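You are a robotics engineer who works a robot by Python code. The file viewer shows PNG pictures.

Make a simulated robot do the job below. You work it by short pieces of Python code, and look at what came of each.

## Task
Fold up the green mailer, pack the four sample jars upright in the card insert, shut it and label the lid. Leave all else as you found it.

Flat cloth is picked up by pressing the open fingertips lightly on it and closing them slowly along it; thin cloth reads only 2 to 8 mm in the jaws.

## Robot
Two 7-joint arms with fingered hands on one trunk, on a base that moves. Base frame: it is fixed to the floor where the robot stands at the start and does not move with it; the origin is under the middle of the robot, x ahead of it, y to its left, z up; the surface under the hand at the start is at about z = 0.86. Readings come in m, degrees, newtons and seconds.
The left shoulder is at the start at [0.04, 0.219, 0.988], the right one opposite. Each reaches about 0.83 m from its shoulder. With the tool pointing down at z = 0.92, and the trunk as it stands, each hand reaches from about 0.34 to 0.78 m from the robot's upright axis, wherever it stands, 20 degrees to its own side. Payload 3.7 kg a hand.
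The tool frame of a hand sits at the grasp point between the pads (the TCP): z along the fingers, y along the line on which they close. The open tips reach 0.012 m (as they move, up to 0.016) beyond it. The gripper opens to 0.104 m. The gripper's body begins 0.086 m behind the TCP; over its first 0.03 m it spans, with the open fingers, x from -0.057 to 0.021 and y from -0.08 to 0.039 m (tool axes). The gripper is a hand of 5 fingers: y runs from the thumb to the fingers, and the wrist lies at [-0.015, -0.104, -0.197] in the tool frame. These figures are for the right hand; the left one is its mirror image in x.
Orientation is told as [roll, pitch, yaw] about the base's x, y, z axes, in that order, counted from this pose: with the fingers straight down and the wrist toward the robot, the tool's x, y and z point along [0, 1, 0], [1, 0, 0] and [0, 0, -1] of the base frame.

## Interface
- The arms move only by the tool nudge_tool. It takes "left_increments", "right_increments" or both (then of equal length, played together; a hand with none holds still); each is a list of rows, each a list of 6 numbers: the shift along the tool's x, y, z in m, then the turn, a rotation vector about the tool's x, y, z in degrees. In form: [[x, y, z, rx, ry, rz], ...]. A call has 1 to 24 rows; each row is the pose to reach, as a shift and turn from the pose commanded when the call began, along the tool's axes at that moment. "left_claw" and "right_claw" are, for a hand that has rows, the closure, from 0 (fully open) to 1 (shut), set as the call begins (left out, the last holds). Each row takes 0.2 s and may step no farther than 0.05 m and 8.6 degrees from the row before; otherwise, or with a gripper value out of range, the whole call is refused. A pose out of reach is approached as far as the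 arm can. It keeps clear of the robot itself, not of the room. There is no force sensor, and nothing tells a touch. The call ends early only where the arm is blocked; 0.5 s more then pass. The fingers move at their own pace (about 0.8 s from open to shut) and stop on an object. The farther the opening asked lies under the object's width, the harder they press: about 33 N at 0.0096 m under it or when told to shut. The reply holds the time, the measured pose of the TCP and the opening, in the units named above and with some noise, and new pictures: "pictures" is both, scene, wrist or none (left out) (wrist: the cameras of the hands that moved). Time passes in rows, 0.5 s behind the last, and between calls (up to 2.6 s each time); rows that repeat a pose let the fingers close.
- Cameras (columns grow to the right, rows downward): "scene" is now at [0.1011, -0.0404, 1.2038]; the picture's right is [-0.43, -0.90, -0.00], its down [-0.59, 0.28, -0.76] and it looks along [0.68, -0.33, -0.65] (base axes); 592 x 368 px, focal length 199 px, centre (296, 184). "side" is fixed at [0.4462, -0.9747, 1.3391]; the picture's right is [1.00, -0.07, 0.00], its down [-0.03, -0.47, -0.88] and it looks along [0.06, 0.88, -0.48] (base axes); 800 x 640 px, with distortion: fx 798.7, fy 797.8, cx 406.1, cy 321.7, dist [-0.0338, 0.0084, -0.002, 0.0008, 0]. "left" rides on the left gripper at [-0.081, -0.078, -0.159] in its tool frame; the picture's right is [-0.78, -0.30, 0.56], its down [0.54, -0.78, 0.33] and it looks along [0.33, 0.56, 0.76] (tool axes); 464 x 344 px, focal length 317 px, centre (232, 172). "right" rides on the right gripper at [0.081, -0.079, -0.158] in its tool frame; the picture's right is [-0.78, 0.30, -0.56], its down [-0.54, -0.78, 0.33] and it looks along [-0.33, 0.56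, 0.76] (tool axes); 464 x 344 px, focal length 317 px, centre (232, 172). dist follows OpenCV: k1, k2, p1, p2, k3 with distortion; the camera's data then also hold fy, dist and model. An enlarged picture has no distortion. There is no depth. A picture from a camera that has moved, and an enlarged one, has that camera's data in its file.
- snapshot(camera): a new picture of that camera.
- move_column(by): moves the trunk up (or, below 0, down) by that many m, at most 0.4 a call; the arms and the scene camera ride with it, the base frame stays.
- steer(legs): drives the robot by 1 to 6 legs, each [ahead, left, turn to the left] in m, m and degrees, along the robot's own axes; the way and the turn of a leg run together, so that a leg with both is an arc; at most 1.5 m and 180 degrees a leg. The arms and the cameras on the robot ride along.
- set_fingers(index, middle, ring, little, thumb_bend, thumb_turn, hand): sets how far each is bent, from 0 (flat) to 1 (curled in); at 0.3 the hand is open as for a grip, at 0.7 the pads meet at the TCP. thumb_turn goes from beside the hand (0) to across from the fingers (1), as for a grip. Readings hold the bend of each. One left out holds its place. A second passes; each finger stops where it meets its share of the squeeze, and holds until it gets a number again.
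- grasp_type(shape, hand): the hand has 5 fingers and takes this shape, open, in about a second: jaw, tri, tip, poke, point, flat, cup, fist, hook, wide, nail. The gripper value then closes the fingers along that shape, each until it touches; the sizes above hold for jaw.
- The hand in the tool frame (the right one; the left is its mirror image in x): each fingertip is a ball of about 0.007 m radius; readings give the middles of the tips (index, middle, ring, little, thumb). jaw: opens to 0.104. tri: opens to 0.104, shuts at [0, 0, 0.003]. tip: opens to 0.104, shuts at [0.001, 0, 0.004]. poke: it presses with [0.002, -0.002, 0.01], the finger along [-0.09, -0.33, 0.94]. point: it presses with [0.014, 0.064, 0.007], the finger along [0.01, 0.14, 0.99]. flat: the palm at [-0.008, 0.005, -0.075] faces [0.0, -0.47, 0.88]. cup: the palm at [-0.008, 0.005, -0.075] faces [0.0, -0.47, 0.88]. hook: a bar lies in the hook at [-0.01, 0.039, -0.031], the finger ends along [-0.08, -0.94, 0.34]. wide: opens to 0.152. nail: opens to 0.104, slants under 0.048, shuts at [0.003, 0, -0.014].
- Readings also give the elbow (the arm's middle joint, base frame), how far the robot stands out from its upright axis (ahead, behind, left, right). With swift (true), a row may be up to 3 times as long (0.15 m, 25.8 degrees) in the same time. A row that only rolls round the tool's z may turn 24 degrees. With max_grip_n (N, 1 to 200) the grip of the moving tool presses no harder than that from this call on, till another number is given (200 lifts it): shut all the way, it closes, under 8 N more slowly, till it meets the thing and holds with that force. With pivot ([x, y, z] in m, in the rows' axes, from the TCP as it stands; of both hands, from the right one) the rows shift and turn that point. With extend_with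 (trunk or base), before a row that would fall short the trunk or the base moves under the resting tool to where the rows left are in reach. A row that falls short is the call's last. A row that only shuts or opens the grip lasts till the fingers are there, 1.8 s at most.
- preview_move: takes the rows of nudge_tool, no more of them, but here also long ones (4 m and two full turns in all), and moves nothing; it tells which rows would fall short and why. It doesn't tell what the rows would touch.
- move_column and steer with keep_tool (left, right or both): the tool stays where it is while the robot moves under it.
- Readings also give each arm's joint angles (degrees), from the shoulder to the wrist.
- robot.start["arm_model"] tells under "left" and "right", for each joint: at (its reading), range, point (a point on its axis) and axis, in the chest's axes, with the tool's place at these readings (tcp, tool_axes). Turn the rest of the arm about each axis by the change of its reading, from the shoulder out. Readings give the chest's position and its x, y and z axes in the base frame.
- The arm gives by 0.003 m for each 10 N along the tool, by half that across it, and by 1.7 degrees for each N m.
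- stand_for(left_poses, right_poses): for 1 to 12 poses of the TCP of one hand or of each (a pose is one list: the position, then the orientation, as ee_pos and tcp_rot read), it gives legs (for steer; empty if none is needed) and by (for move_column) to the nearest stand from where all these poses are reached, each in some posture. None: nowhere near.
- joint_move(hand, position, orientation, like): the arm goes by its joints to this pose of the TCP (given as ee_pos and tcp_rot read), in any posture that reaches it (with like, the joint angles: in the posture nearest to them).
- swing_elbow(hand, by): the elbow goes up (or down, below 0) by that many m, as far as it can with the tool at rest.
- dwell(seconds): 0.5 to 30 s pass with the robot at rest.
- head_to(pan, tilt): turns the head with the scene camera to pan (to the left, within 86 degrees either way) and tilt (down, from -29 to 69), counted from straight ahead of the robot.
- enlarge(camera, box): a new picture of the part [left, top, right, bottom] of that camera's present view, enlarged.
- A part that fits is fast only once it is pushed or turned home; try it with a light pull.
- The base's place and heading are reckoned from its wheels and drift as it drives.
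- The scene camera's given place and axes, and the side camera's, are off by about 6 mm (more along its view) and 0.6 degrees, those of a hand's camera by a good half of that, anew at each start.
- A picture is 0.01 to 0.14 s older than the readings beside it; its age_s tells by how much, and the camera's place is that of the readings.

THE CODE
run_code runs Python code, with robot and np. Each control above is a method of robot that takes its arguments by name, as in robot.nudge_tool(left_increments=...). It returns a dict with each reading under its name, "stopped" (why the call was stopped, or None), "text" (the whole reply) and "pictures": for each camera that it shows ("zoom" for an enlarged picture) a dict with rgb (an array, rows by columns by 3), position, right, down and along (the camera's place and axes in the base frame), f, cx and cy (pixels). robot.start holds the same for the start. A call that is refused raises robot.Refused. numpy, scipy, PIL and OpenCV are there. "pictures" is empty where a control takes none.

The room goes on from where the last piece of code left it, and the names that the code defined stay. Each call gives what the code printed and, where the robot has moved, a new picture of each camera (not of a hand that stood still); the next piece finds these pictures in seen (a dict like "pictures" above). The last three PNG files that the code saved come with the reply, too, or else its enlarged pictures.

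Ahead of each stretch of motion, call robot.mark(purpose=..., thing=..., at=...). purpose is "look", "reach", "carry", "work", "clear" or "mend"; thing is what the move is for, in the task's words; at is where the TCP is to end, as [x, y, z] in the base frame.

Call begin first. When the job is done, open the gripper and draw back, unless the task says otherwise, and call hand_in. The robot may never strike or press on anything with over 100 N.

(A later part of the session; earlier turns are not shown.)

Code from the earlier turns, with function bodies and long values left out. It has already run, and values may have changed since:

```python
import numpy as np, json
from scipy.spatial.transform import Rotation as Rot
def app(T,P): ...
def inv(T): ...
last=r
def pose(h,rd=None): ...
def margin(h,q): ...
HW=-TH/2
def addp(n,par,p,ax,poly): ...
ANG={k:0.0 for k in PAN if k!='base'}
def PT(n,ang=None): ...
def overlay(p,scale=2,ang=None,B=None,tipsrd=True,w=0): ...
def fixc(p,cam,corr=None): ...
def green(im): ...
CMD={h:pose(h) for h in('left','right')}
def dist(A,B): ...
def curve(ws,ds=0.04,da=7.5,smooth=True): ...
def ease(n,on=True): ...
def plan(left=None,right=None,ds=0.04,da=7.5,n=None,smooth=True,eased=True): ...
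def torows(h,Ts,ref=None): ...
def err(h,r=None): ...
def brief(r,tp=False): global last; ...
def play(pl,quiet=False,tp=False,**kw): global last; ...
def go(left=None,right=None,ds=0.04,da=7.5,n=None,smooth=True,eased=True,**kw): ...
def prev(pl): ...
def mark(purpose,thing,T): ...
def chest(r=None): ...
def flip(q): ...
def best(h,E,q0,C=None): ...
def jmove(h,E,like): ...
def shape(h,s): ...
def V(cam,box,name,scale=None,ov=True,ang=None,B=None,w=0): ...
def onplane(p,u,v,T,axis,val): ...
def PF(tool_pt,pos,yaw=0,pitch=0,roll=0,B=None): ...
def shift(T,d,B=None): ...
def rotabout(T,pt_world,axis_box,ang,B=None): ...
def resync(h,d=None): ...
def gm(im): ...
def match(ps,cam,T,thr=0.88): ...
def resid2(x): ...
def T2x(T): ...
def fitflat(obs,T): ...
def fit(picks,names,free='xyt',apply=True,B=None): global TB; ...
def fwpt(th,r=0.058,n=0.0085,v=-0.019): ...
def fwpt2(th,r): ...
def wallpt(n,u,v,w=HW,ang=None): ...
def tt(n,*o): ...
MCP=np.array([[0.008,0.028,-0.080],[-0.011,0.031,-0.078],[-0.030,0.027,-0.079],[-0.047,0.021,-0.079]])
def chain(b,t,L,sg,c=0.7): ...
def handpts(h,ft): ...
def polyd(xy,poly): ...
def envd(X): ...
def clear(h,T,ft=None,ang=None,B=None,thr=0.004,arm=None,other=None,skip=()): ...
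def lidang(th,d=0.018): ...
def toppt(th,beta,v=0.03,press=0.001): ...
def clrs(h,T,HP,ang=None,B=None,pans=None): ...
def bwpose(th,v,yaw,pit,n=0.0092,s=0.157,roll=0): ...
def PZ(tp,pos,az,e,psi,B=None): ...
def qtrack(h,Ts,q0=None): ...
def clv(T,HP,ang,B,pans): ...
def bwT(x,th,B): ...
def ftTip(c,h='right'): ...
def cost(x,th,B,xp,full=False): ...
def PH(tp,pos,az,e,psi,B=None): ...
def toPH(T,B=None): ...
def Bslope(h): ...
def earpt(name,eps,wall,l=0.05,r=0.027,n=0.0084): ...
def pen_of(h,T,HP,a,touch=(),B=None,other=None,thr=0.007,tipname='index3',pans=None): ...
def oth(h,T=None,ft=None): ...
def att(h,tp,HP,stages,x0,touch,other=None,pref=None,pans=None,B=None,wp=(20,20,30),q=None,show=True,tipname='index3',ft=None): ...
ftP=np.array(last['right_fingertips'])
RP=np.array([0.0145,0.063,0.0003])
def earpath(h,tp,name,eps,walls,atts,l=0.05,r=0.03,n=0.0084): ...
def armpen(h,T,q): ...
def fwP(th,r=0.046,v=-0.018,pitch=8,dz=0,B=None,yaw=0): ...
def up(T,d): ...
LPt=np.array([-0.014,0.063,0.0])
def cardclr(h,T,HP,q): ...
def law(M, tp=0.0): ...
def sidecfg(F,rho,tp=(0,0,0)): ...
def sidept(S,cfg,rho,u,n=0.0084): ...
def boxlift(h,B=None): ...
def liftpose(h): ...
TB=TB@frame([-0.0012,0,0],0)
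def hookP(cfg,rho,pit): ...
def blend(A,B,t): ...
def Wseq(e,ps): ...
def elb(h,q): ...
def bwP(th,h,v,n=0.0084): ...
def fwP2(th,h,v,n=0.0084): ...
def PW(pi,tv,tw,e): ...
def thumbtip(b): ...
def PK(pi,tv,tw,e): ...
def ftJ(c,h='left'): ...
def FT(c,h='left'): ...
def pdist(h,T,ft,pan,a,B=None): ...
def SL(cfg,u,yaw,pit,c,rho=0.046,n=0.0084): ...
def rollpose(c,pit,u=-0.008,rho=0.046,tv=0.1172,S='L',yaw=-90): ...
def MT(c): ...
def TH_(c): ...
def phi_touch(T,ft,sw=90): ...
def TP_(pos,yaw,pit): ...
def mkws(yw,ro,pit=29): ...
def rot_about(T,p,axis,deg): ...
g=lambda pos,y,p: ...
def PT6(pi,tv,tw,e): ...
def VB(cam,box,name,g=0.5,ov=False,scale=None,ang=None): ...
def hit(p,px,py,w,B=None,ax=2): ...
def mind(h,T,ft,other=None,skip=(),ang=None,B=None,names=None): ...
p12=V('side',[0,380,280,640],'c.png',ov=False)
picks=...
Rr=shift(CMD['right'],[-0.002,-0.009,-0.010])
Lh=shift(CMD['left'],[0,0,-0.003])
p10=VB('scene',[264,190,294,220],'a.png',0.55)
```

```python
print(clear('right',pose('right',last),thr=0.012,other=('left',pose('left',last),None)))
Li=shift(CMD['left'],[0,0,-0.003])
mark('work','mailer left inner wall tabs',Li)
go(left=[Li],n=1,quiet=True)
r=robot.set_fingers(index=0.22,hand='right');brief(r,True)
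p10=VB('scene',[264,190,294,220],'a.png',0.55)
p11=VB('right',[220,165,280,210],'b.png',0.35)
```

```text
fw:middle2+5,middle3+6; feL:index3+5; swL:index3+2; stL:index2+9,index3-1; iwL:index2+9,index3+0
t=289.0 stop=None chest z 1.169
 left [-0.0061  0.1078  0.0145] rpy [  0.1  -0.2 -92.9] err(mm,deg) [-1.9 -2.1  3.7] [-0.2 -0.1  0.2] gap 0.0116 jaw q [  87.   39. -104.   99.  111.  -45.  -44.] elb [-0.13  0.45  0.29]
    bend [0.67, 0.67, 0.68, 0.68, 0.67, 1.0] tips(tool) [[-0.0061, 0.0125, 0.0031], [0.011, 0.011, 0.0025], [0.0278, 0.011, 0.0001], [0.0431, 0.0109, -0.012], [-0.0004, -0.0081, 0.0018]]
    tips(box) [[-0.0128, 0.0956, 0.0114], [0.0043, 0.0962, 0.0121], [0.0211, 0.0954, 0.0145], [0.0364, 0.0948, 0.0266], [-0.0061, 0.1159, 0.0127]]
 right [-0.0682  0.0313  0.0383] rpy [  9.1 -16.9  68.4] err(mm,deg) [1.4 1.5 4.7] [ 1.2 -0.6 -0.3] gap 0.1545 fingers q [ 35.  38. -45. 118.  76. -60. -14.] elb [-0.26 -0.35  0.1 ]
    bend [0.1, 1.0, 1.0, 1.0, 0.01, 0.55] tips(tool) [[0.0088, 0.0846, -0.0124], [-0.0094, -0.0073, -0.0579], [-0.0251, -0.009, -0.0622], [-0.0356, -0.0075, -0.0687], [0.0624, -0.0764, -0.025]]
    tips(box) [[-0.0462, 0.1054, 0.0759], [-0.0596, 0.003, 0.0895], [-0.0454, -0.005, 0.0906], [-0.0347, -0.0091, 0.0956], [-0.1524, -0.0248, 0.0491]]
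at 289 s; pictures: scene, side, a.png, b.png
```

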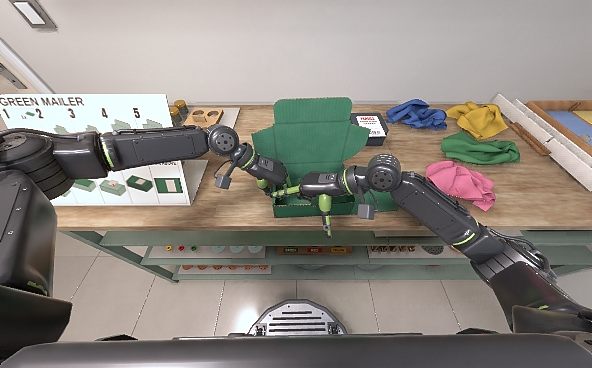

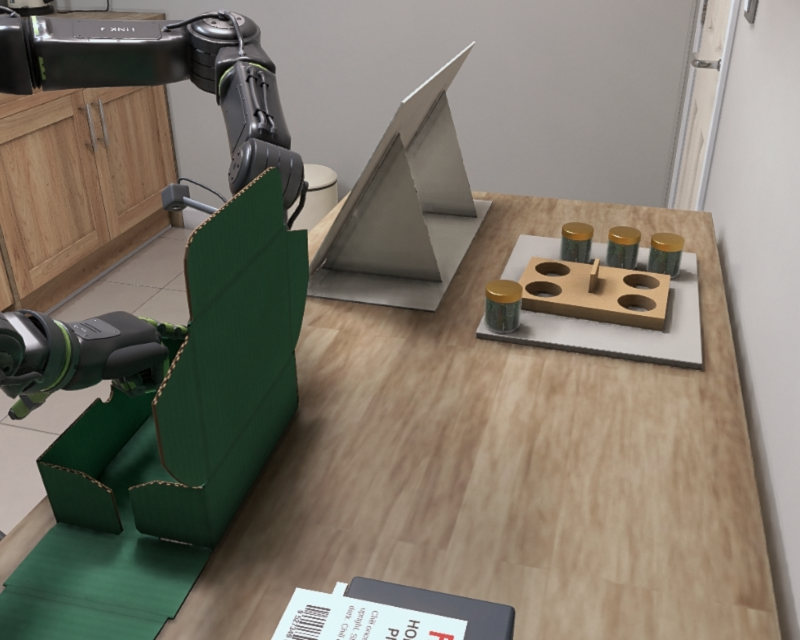

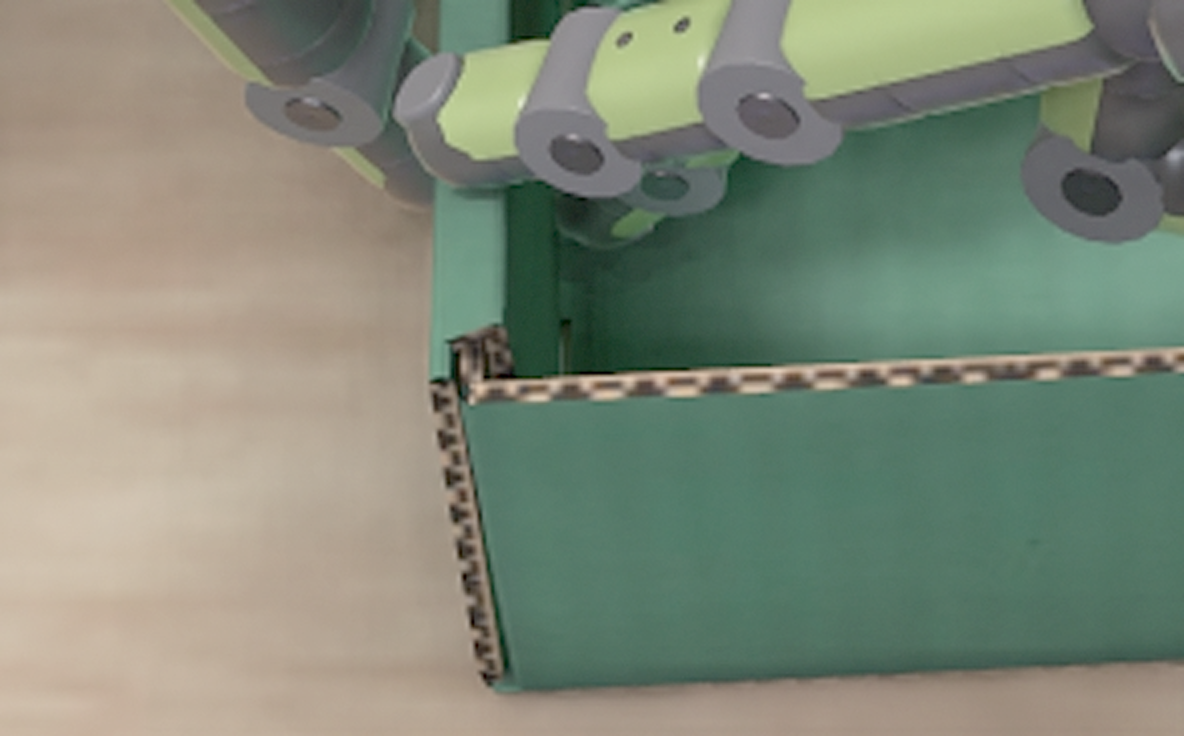

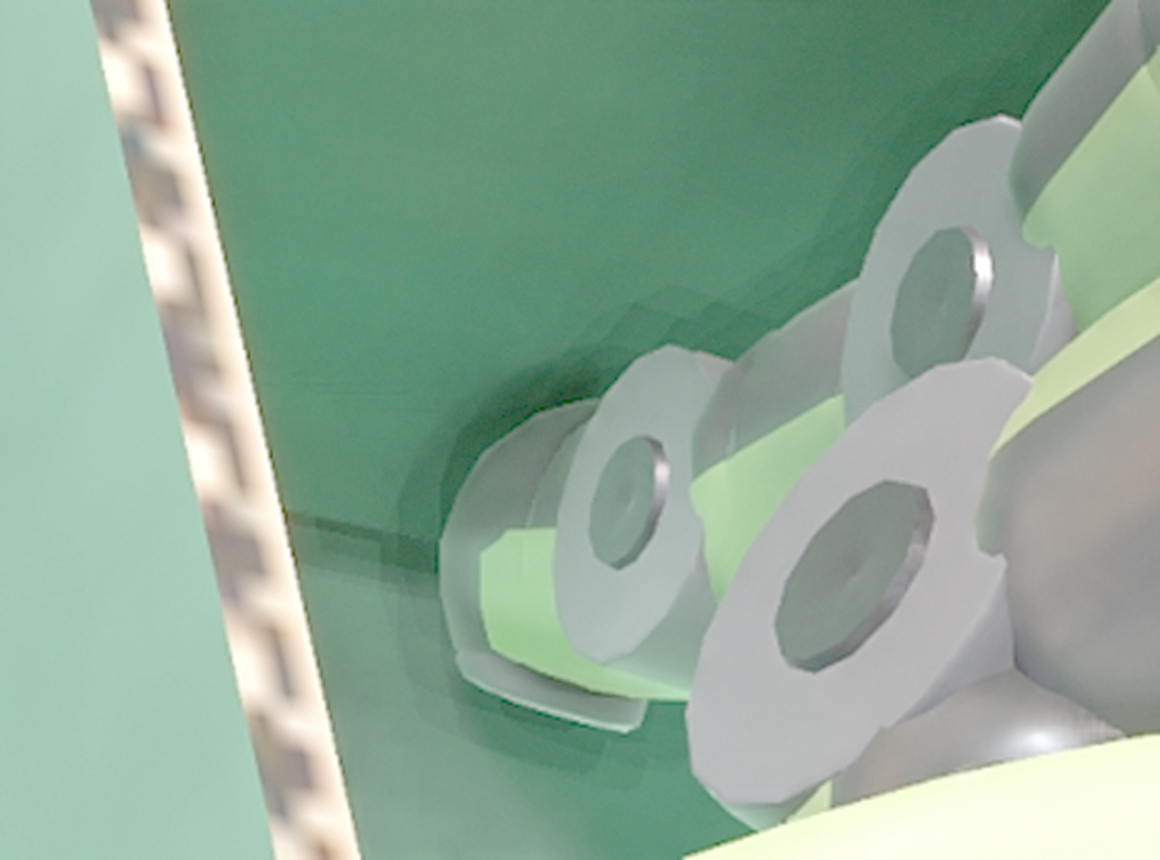

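```python
Lj=shift(CMD['left'],[0,-0.002,0.005])
mark('work','mailer left inner wall tabs',Lj)
go(left=[Lj],n=3,tp=True,left_claw=0.82)
p10=VB('scene',[264,190,294,220],'a.png',0.55)
p11=VB('right',[220,165,280,210],'b.png',0.35)
```

```text
t=289.9 stop=None chest z 1.170
 left [-0.0051  0.1077  0.0139] rpy [ -0.1   0.  -92.9] err(mm,deg) [-1.  -0.1 -1.9] [0.  0.1 0.2] gap 0.0178 jaw q [  87.   38. -104.   99.  111.  -45.  -43.] elb [-0.13  0.45  0.29]
    bend [0.63, 0.64, 0.65, 0.65, 0.65, 1.0] tips(tool) [[-0.0062, 0.0166, 0.0029], [0.0116, 0.0165, 0.0031], [0.0272, 0.0151, 0.0002], [0.043, 0.015, -0.0121], [0.0, -0.0118, 0.0021]]
    tips(box) [[-0.0122, 0.0915, 0.011], [0.0056, 0.0907, 0.0108], [0.0213, 0.0913, 0.0136], [0.0371, 0.0906, 0.0259], [-0.0046, 0.1195, 0.0118]]
 right [-0.068   0.0314  0.0383] rpy [  9.2 -17.   68.4] err(mm,deg) [1.7 1.6 4.7] [ 1.4 -0.6 -0.3] gap 0.1540 fingers q [ 35.  38. -45. 118.  76. -60. -14.] elb [-0.26 -0.35  0.1 ]
    bend [0.1, 1.0, 1.0, 1.0, 0.01, 0.55] tips(tool) [[0.0088, 0.0846, -0.0124], [-0.0094, -0.0073, -0.0579], [-0.0251, -0.009, -0.0622], [-0.0356, -0.0075, -0.0687], [0.0624, -0.0764, -0.025]]
    tips(box) [[-0.0459, 0.1054, 0.0761], [-0.0593, 0.003, 0.0894], [-0.045, -0.005, 0.0905], [-0.0344, -0.0091, 0.0955], [-0.1521, -0.0248, 0.0491]]
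at 290 s; pictures: scene, left, side, a.png, b.png
```

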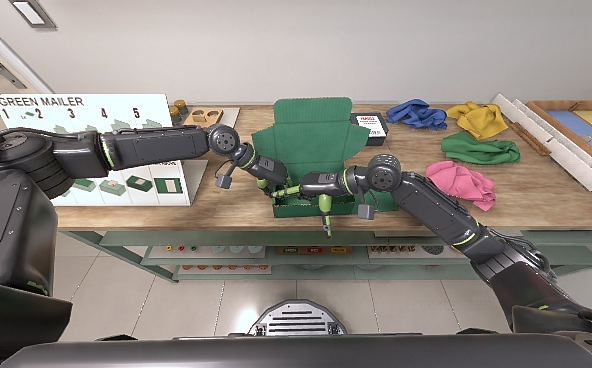

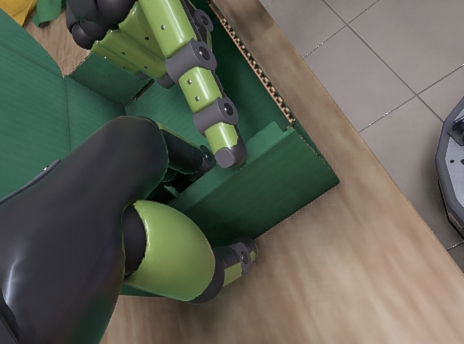

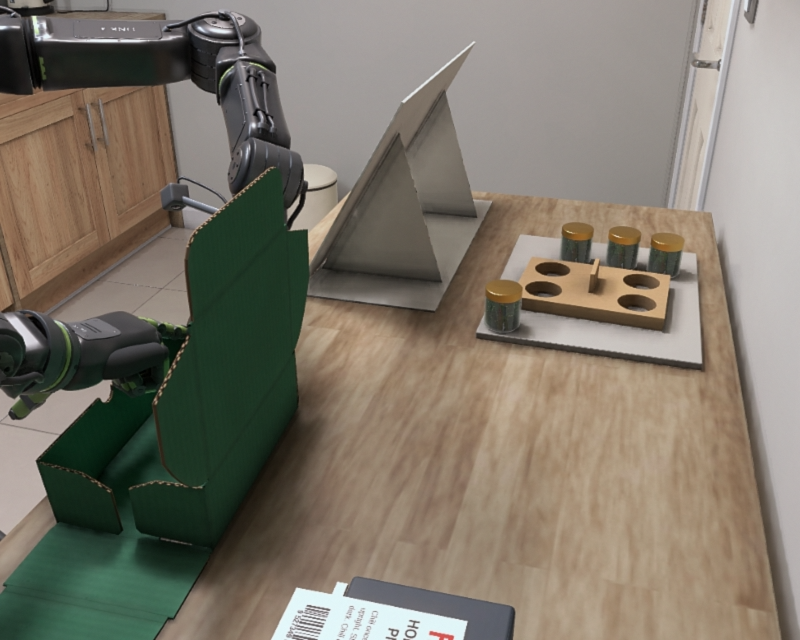

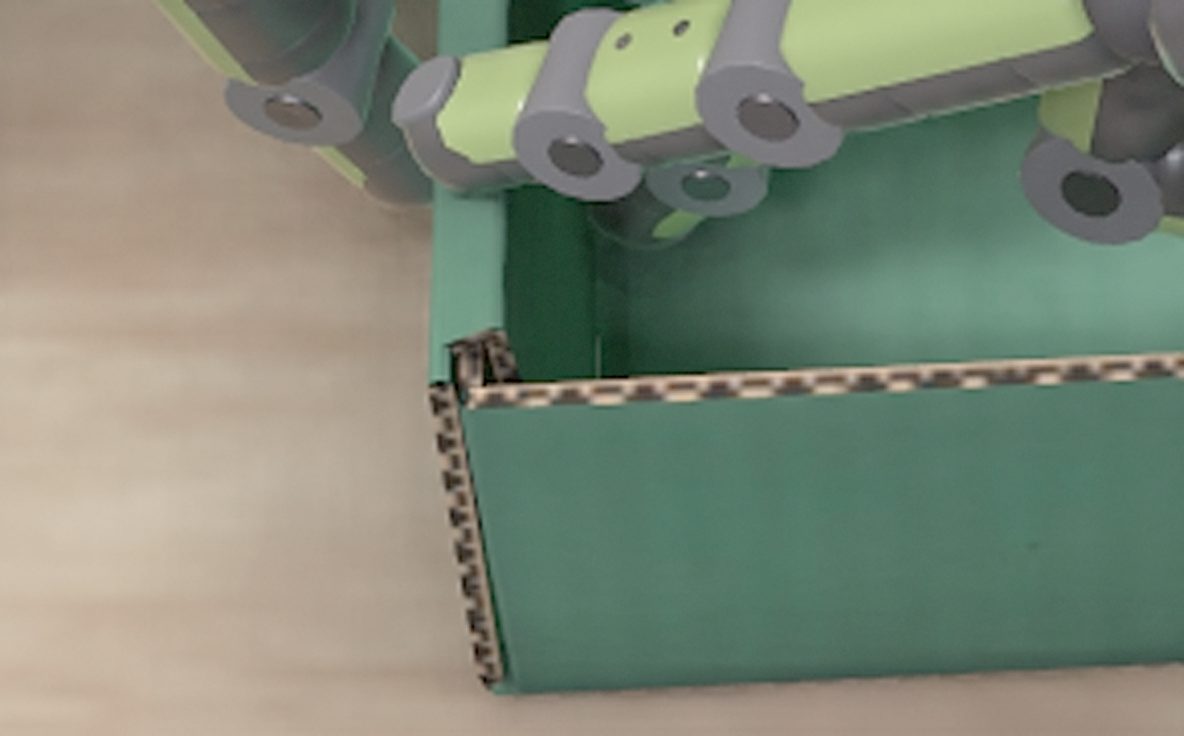

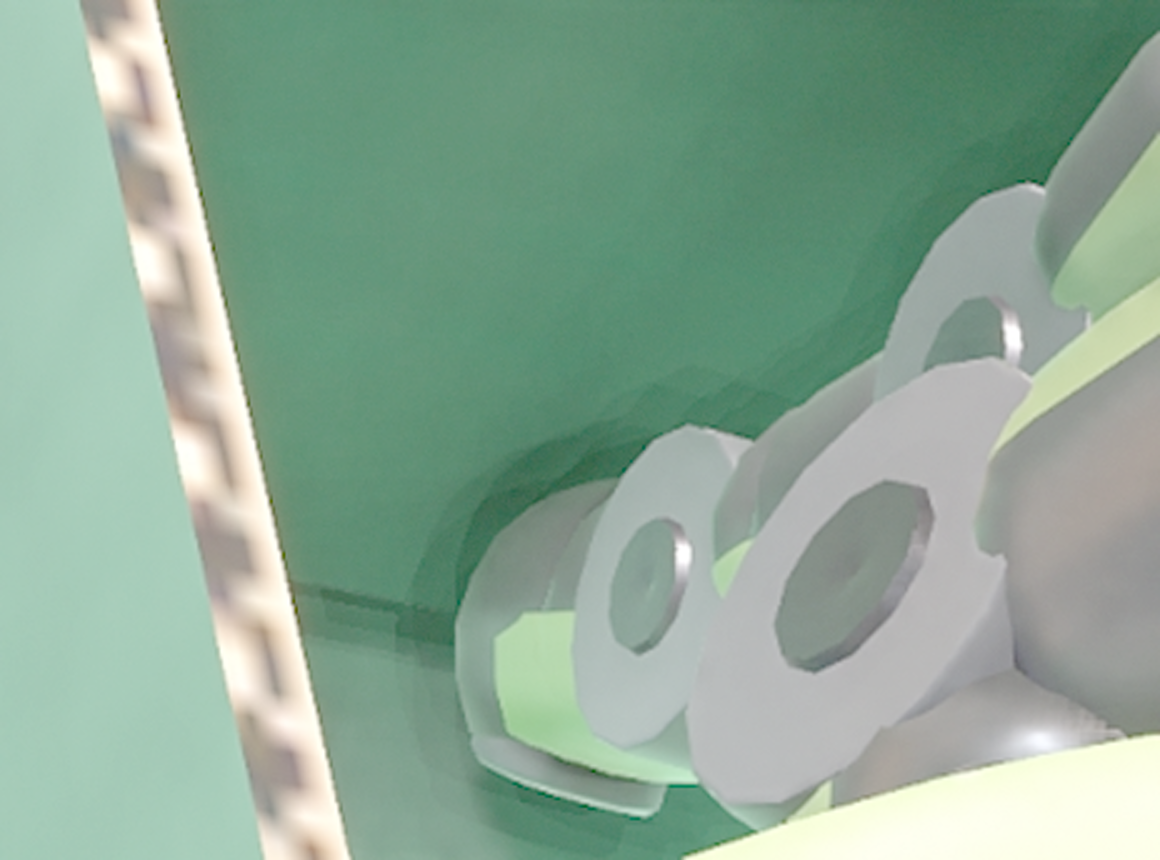

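```python
Tm=pose('right',last);ft=np.array(last['right_fingertips'])
HP=handpts('right',ft);X=app(inv(TB)@Tm,HP[0])
for n in ['index1','middle1','middle2','middle3','thumb1']:
    k=HP[2]==n;print(n,np.round(X[k][0],3),np.round(X[k][-1],3))
tip=app(inv(TB)@Tm,ft[0])
d=tip-X[HP[2]=='index1'][0];print(d,np.degrees(np.arcsin(-d[2]/np.linalg.norm(d))))
def rotB(T,p,axis,deg):
    A=np.eye(4);R=Rot.from_rotvec(np.array(axis,float)/np.linalg.norm(axis)*np.radians(deg)).as_matrix();A[:3,:3]=R;A[:3,3]=np.array(p)-R@np.array(p);return TB@A@inv(TB)@T
for deg in (10,20,30):
  for ax in ([-1,0,0],[-1,0.3,0],[-1,0.6,0]):
    T=rotB(Tm,tip,ax,deg);q,e_=qtrack('right',[T])[-1]
    print(deg,ax,np.round(q),clear('right',T,thr=0.012,other=('left',pose('left',last),None),skip=['feL','swL','stL','iwL']),round(1000*mind('right',T,ft,('left',pose('left',last),last['left_fingertips']))['HAND']))
```

```text
index1 [-0.062  0.033  0.123] [-0.054  0.07   0.099]
middle1 [-0.043  0.03   0.119] [-0.05   0.035  0.074]
middle2 [-0.05   0.035  0.074] [-0.059  0.011  0.074]
middle3 [-0.059  0.011  0.074] [-0.059  0.003  0.089]
thumb1 [-0.077 -0.024  0.117] [-0.118 -0.046  0.092]
[ 0.0163  0.0727 -0.0471] 32.32320135894469
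10 [-1, 0, 0] [ 43.  36. -48. 120.  71. -70.  -6.]  14
10 [-1, 0.3, 0] [ 43.  36. -48. 119.  73. -71.  -5.]  13
10 [-1, 0.6, 0] [ 43.  36. -48. 117.  75. -71.  -5.]  13
20 [-1, 0, 0] [ 51.  32. -53. 120.  68. -81.   1.]  14
20 [-1, 0.3, 0] [ 52.  32. -52. 117.  73. -82.   2.] HAND:index2+12 12
20 [-1, 0.6, 0] [ 51.  32. -51. 114.  77. -82.   2.] HAND:index2+11 11
30 [-1, 0, 0] [ 59.  27. -57. 118.  67. -92.   6.]  14
30 [-1, 0.3, 0] [ 59.  26. -55. 113.  74. -93.   7.] HAND:index2+11 11
30 [-1, 0.6, 0] [ 58.  26. -54. 109.  79. -92.   7.] HAND:index1+11,index2+9,index3+11 9
at 290 s; pictures: none, as the robot has not moved
```

```python
print(np.round(ftP,4),RP,LPt)
TL=pose('left',last);tg=np.array([-0.048,0.1022,0.0785])
for az in (60,75,90,105):
  for e in (75,85,95):
    for psi in (0,15,30):
        T=PZ(ftP[0],tg,az,e,psi)
        d=mind('right',T,ftP,('left',TL,last['left_fingertips']),skip=['index3'])
        q,er=qtrack('right',[blend(CMD['right'],T,t) for t in np.linspace(0.1,1,6)])[-1]
        hd=d.pop('HAND');k=min(d,key=d.get)
        dd=(inv(TB)@T)[:3,:3]@(ftP[0]-MCP[0])
        if hd>0.006 and er<1e-3: print(az,e,psi,'hand %.0f'%(hd*1000),k,'%.0f'%(d[k]*1000),np.round(q),'marg %.0f'%margin('right',q).min(),'rot %.0f'%dist(T,CMD['right'])[1],'wrist',np.round(app(inv(TB)@T,[-0.015,-0.104,-0.197]),2),'steep %.0f'%np.degrees(np.arcsin(-dd[2]/np.linalg.norm(dd))))
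```

```text
[[ 0.0145  0.063   0.0003]
 [-0.01   -0.0073 -0.0577]
 [-0.0249 -0.0094 -0.0615]
 [-0.0368 -0.0096 -0.0661]
 [ 0.0178  0.0312 -0.0274]] [0.0145 0.063  0.0003] [-0.014  0.063  0.   ]
60 75 0 hand 15 stL 16 [ 36.  35. -47. 129.  51. -66.   7.] marg 15 rot 14 wrist [-0.13 -0.1   0.23] steep 51
60 75 15 hand 16 stL 16 [ 32.  31. -48. 136.  35. -75.  27.] marg 8 rot 26 wrist [-0.17 -0.08  0.23] steep 51
60 75 30 hand 17 stL 16 [ 29.  24. -51. 140.  19. -87.  42.] marg 4 rot 40 wrist [-0.2  -0.05  0.23] steep 52
60 85 0 hand 14 stL 17 [ 46.  31. -51. 127.  55. -78.  12.] marg 17 rot 17 wrist [-0.11 -0.07  0.26] steep 61
60 85 15 hand 15 stL 17 [ 43.  27. -52. 133.  41. -88.  31.] marg 11 rot 28 wrist [-0.15 -0.05  0.26] steep 61
60 85 30 hand 16 stL 16 [  42.   20.  -56.  136.   27. -100.   46.] marg 8 rot 42 wrist [-0.19 -0.02  0.26] steep 61
60 95 0 hand 13 stL 17 [ 55.  26. -55. 122.  60. -89.  16.] marg 22 rot 24 wrist [-0.1  -0.04  0.29] steep 71
60 95 15 hand 14 stL 17 [ 53.  22. -56. 128.  48. -98.  34.] marg 16 rot 34 wrist [-0.14 -0.02  0.29] steep 71
60 95 30 hand 15 stL 17 [  52.   16.  -59.  131.   37. -110.   49.] marg 5 rot 46 wrist [-0.17  0.01  0.29] steep 71
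75 75 0 hand 12 stL 16 [ 41.  36. -47. 118.  73. -64. -16.] marg 26 rot 10 wrist [-0.07 -0.11  0.23] steep 51
75 75 15 hand 14 stL 16 [ 37.  36. -46. 127.  56. -65.   7.] marg 17 rot 12 wrist [-0.12 -0.1   0.23] steep 51
75 75 30 hand 15 stL 16 [ 33.  32. -47. 134.  40. -74.  27.] marg 10 rot 25 wrist [-0.16 -0.08  0.23] steep 52
75 85 0 hand 12 stL 17 [ 50.  32. -51. 117.  71. -75.  -9.] marg 27 rot 15 wrist [-0.07 -0.08  0.26] steep 61
75 85 15 hand 14 stL 17 [ 46.  31. -51. 126.  57. -78.  12.] marg 18 rot 17 wrist [-0.11 -0.07  0.26] steep 61
75 85 30 hand 15 stL 17 [ 44.  28. -52. 132.  43. -87.  31.] marg 12 rot 28 wrist [-0.15 -0.05  0.26] steep 61
75 95 0 hand 12 stL 17 [ 58.  27. -55. 114.  71. -85.  -4.] marg 30 rot 23 wrist [-0.06 -0.05  0.29] steep 71
75 95 15 hand 13 stL 17 [ 55.  26. -55. 122.  59. -89.  16.] marg 22 rot 25 wrist [-0.1  -0.04  0.29] steep 71
75 95 30 hand 15 stL 17 [ 53.  22. -57. 128.  47. -98.  34.] marg 16 rot 34 wrist [-0.14 -0.02  0.29] steep 71
90 75 0 hand 9 stL 16 [ 47.  31. -47. 105.  88. -70. -38.] marg 39 rot 21 wrist [-0.02 -0.11  0.23] steep 51
90 75 15 hand 11 stL 16 [ 42.  35. -46. 116.  76. -65. -17.] marg 28 rot 7 wrist [-0.06 -0.11  0.23] steep 51
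90 75 30 hand 13 stL 16 [ 38.  35. -46. 125.  61. -66.   6.] marg 19 rot 10 wrist [-0.11 -0.1   0.23] steep 52
90 85 0 hand 10 stL 17 [ 54.  29. -51. 106.  83. -78. -29.] marg 37 rot 24 wrist [-0.02 -0.08  0.26] steep 61
90 85 15 hand 12 stL 17 [ 50.  32. -50. 116.  72. -75.  -9.] marg 28 rot 14 wrist [-0.06 -0.08  0.26] steep 61
90 85 30 hand 13 stL 17 [ 47.  31. -50. 125.  58. -78.  12.] marg 19 rot 16 wrist [-0.11 -0.07  0.26] steep 61
90 95 0 hand 9 stL 17 [ 60.  24. -55. 104.  80. -86. -23.] marg 29 rot 30 wrist [-0.02 -0.05  0.29] steep 71
90 95 15 hand 12 stL 17 [ 57.  27. -55. 115.  70. -85.  -3.] marg 29 rot 23 wrist [-0.06 -0.05  0.29] steep 71
90 95 30 hand 14 stL 17 [ 55.  26. -55. 123.  58. -89.  16.] marg 21 rot 25 wrist [-0.11 -0.04  0.29] steep 71
105 75 15 hand 8 stL 16 [ 48.  30. -47. 102.  91. -73. -37.] marg 42 rot 20 wrist [-0.01 -0.11  0.23] steep 51
105 75 30 hand 10 stL 16 [ 44.  34. -47. 113.  80. -68. -16.] marg 31 rot 6 wrist [-0.05 -0.11  0.23] steep 52
105 85 15 hand 9 stL 17 [ 54.  28. -51. 105.  84. -78. -29.] marg 37 rot 24 wrist [-0.01 -0.08  0.26] steep 61
105 85 30 hand 11 stL 17 [ 50.  31. -50. 115.  73. -76.  -9.] marg 29 rot 14 wrist [-0.06 -0.08  0.26] steep 61
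105 95 15 hand 9 stL 17 [ 60.  25. -55. 105.  79. -85. -23.] marg 30 rot 30 wrist [-0.02 -0.05  0.29] steep 71
105 95 30 hand 13 stL 17 [ 57.  27. -55. 116.  68. -85.  -3.] marg 28 rot 24 wrist [-0.07 -0.05  0.29] steep 71
at 290 s; pictures: none, as the robot has not moved
```

```python
Rs=PZ(ftP[0],tg+[0,0,0.016],90,86,25)
Lk=shift(CMD['left'],[0,0.002,0.003])
mark('work','mailer left inner wall tabs',Lk)
go(left=[Lk],n=2,quiet=True,left_claw=1.0,max_grip_n=12)
mark('reach','mailer left wall top',Rs)
pl=plan(right=[shift(CMD['right'],[0,0,0.022]),Rs])
ft=np.array(last['right_fingertips']);ft[0]=[0.008,0.071,-0.002]
for T in pl['right']: print(np.round(app(inv(TB)@T,ft[0]),4),clear('right',T,ft,other=('left',TL,None)))
play(pl,quiet=True)
r=robot.grasp_type(shape='point',hand='right');brief(r,True)
p10=VB('scene',[264,190,294,220],'a.png',0.55)
p3=VB('left',[200,100,360,220],'b.png',0.6)
```

```text
[-0.0522  0.0955  0.0746] stL:index3+0; iwL:index3-1
[-0.048   0.0989  0.0927] 
[-0.0421  0.1038  0.0983] HAND:index3+9
[-0.0387  0.1065  0.0971] HAND:index2+9,index3+6
t=293.8 stop=None chest z 1.168
 left [-0.0043  0.1089  0.0191] rpy [ -0.2  -0.2 -92.8] err(mm,deg) [-0.1 -0.9  0.3] [-0.2  0.2  0.3] gap 0.0102 jaw q [  89.   39. -105.   99.  112.  -44.  -44.] elb [-0.13  0.45  0.29]
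    bend [0.65, 0.66, 0.67, 0.68, 0.68, 1.0] tips(tool) [[-0.0057, 0.0144, 0.0036], [0.0103, 0.0132, 0.0042], [0.0277, 0.0116, -0.0003], [0.0428, 0.0112, -0.0121], [-0.0004, -0.0059, 0.002]]
    tips(box) [[-0.0107, 0.0948, 0.0156], [0.0054, 0.0953, 0.0149], [0.0228, 0.096, 0.0193], [0.038, 0.0957, 0.0311], [-0.0044, 0.1149, 0.0171]]
 right [-0.061   0.0395  0.0914] rpy [ 1.6 -3.9 64.7] err(mm,deg) [0.5 0.4 1. ] [ 0.2 -0.2 -0.2] gap 0.0000 point q [ 52.  31. -50. 123.  65. -79.   8.] elb [-0.19 -0.31  0.14]
    bend [0.28, 0.99, 0.96, 0.96, 1.0, 0.61] tips(tool) [[0.0131, 0.0592, 0.0022], [-0.0095, -0.0068, -0.056], [-0.0246, -0.0104, -0.0567], [-0.038, -0.011, -0.0603], [0.0188, 0.0317, -0.0262]]
    tips(box) [[-0.0476, 0.0986, 0.0936], [-0.0555, 0.0252, 0.1465], [-0.0434, 0.0155, 0.1465], [-0.0316, 0.009, 0.1497], [-0.0646, 0.0742, 0.1202]]
at 294 s; pictures: scene, right, left, side, a.png, b.png
```

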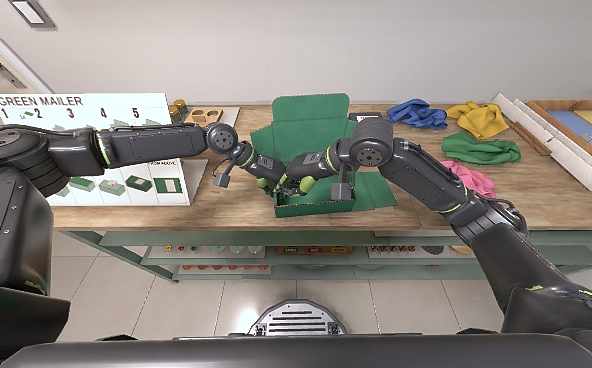

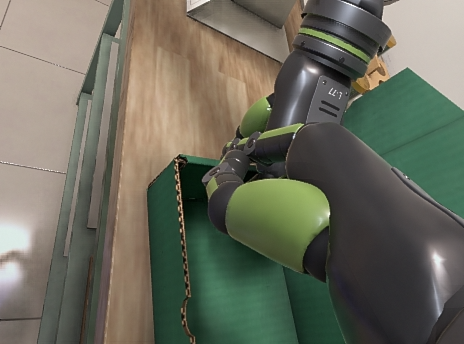

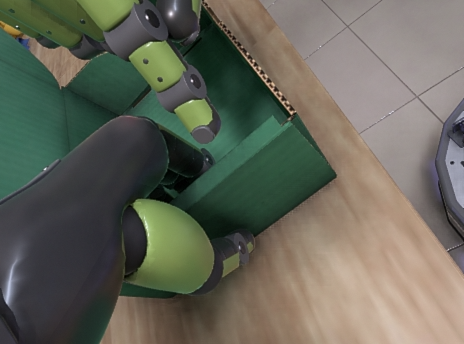

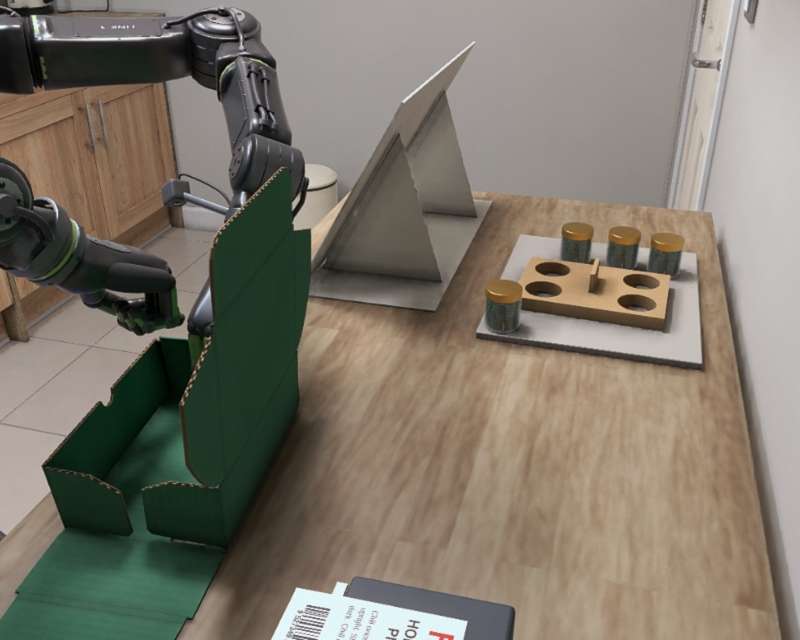

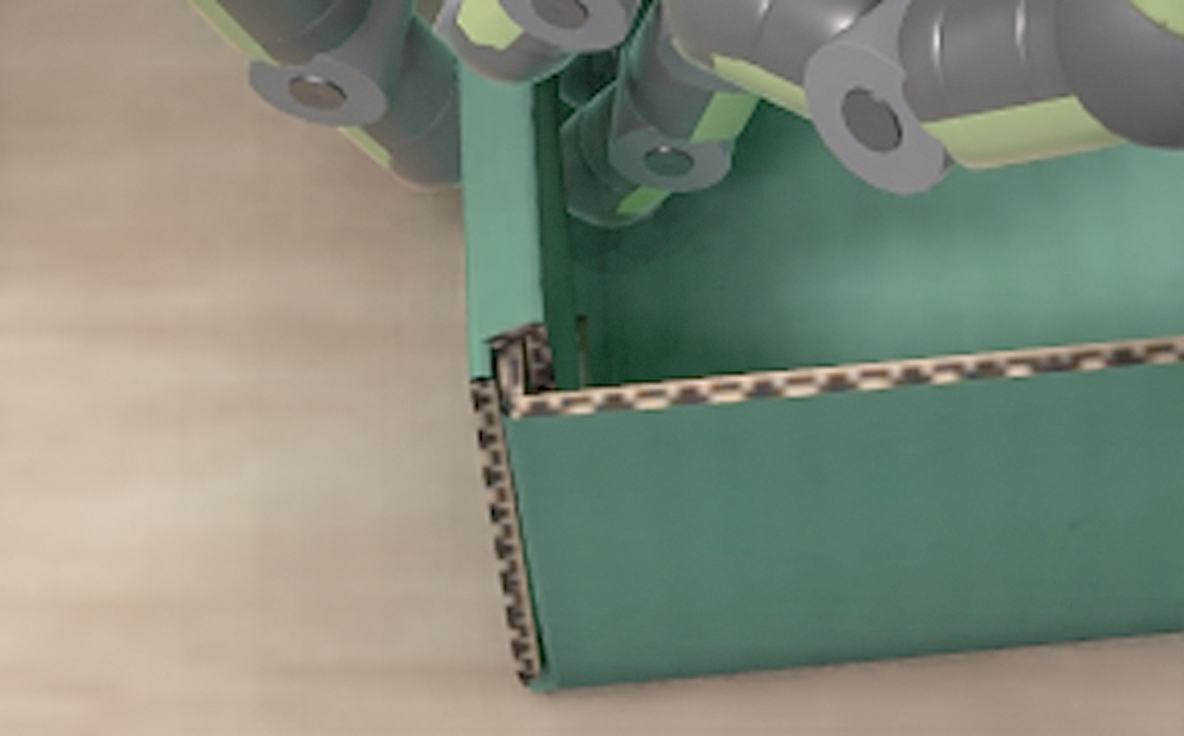

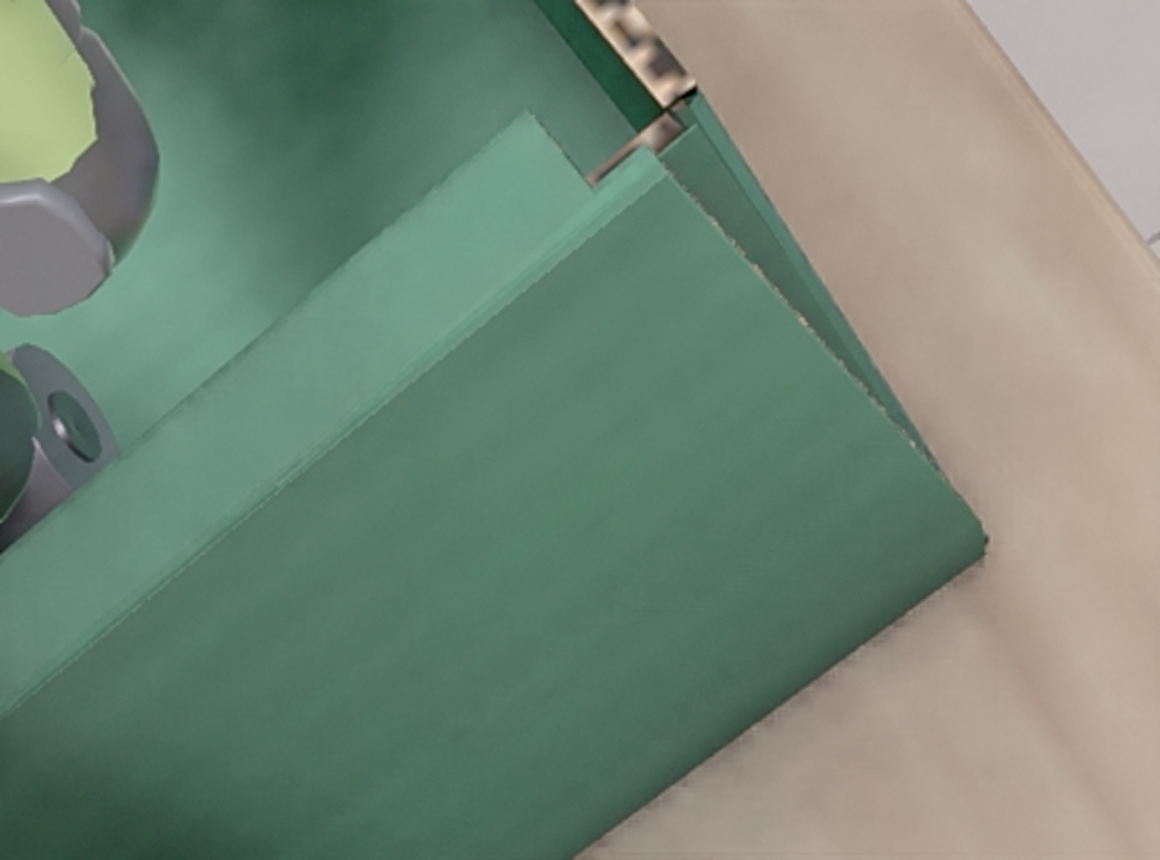

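```python
p12=V('side',[0,320,300,640],'c.png',ov=False)
p11=VB('right',[150,140,240,220],'b.png',0.4)
```

```text
at 294 s; pictures: c.png, b.png
```

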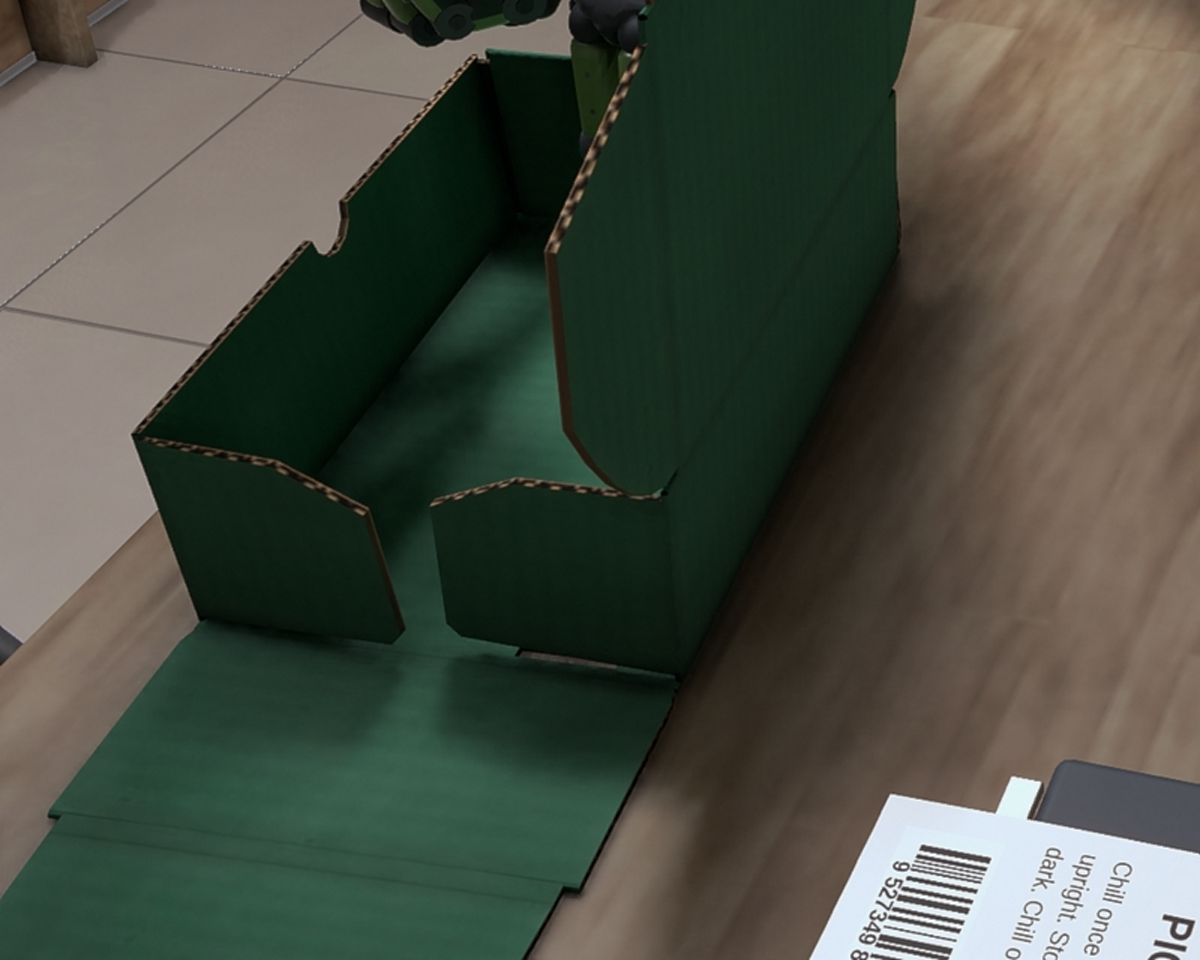

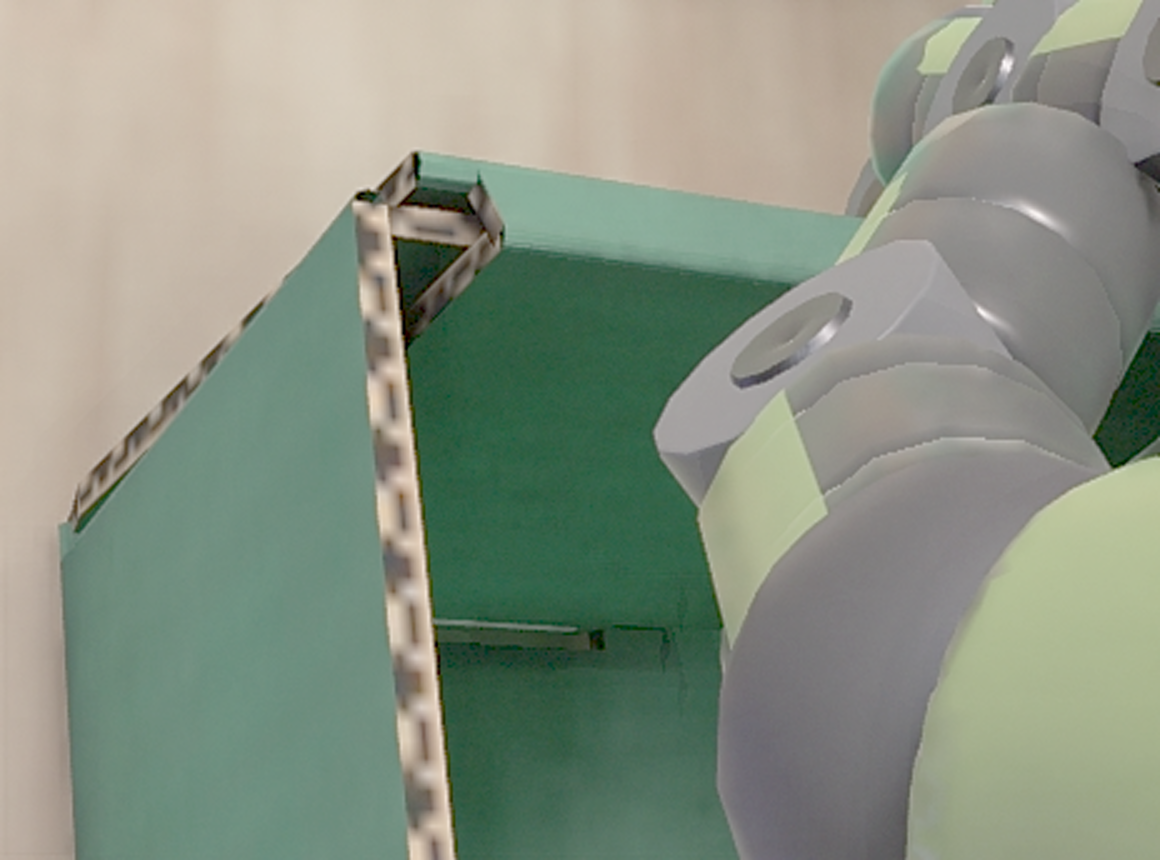

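```python
picks=[(p10,483,381,'swL',-0.0732,0.1768,HW),(p10,530,683,'swL',-0.0732,0.1081,HW),(p10,512,407,'fw',-0.1397,0.1051,HW),(p10,493,346,'stL',-0.0697,0.1768,HW),(p10,537,333,'stL',-0.0697,0.1833,HW),
(p12,138,434,'fw',-0.1397,-0.1051,HW),(p12,308,243,'fw',-0.1397,-0.011,HW),(p12,475,57,'fw',-0.1397,0.1051,HW),(p12,581,891,'swR',0.0732,-0.1768,HW),(p12,50,815,'swR',-0.0732,-0.1768,HW),(p12,675,692,'swR',0.0732,-0.1081,HW),(p12,552,252,'lfR',0.2523,-0.1561,HW),(p12,567,432,'lfR',0.2022,-0.1561,HW),(p12,367,512,'feR',-0.1217,-0.1726,HW),(p12,432,505,'beR',0.1217,-0.1726,HW)]
T_,a_=fit(picks,['swL','stL','fw','bw','feR','beR'],apply=True)
ANG['iwL']=180-ANG['stL']
brief(last,True)
print(app(PT('iwL'),[0,0.1833,-0.0028]),app(PT('stL'),[0,0.1833,-0.0028]))
p11=VB('right',[150,140,240,220],'b.png',0.4,ov=True)
p3=VB('left',[200,100,360,220],'a.png',0.6,ov=True)
```

```text
base {'x': np.float64(0.0058), 'y': np.float64(-0.0004), 't': np.float64(3.2024)} in TW [-0.0464 -0.055   4.787 ] {'swL': 90.5, 'stL': 65.0, 'fw': 85.9, 'bw': 86.9, 'feR': 85.3, 'beR': 91.1} res mm [ 0.3 -0.4  0.6  1.  -0.1 -0.  -0.8  0.3  0.3 -0.3 -0.7 -0.1  0.2 -0.7  0.1 -0.5 -0.2 -0.  -0.3 -0.2  1.5  0.1 -0.3  0.6  0.3 -0.1  0.2  0.1  0.1  0. ]
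t=293.8 stop=None chest z 1.168
 left [-0.0039  0.1098  0.0191] rpy [ -0.2  -0.2 -96. ] err(mm,deg) [-0.1 -0.9  0.3] [-0.2  0.2  0.3] gap 0.0102 jaw q [  89.   39. -105.   99.  112.  -44.  -44.] elb [-0.11  0.46  0.29]
    bend [0.65, 0.66, 0.67, 0.68, 0.68, 1.0] tips(tool) [[-0.0057, 0.0144, 0.0036], [0.0103, 0.0132, 0.0042], [0.0277, 0.0116, -0.0003], [0.0428, 0.0112, -0.0121], [-0.0004, -0.0059, 0.002]]
    tips(box) [[-0.0111, 0.096, 0.0156], [0.0049, 0.0955, 0.0149], [0.0224, 0.0953, 0.0193], [0.0375, 0.0942, 0.0311], [-0.0037, 0.1157, 0.0171]]
 right [-0.0645  0.0436  0.0914] rpy [ 1.6 -3.9 61.5] err(mm,deg) [0.5 0.4 1. ] [ 0.2 -0.2 -0.2] gap 0.0000 point q [ 52.  31. -50. 123.  65. -79.   8.] elb [-0.21 -0.3   0.14]
    bend [0.28, 0.99, 0.96, 0.96, 1.0, 0.61] tips(tool) [[0.0131, 0.0592, 0.0022], [-0.0095, -0.0068, -0.056], [-0.0246, -0.0104, -0.0567], [-0.038, -0.011, -0.0603], [0.0188, 0.0317, -0.0262]]
    tips(box) [[-0.0478, 0.1019, 0.0936], [-0.0598, 0.029, 0.1465], [-0.0482, 0.0186, 0.1465], [-0.0368, 0.0115, 0.1497], [-0.0661, 0.0784, 0.1202]]
[0.     0.1002 0.07  ] [0.     0.1021 0.0713]
at 294 s; pictures: b.png, a.png
```

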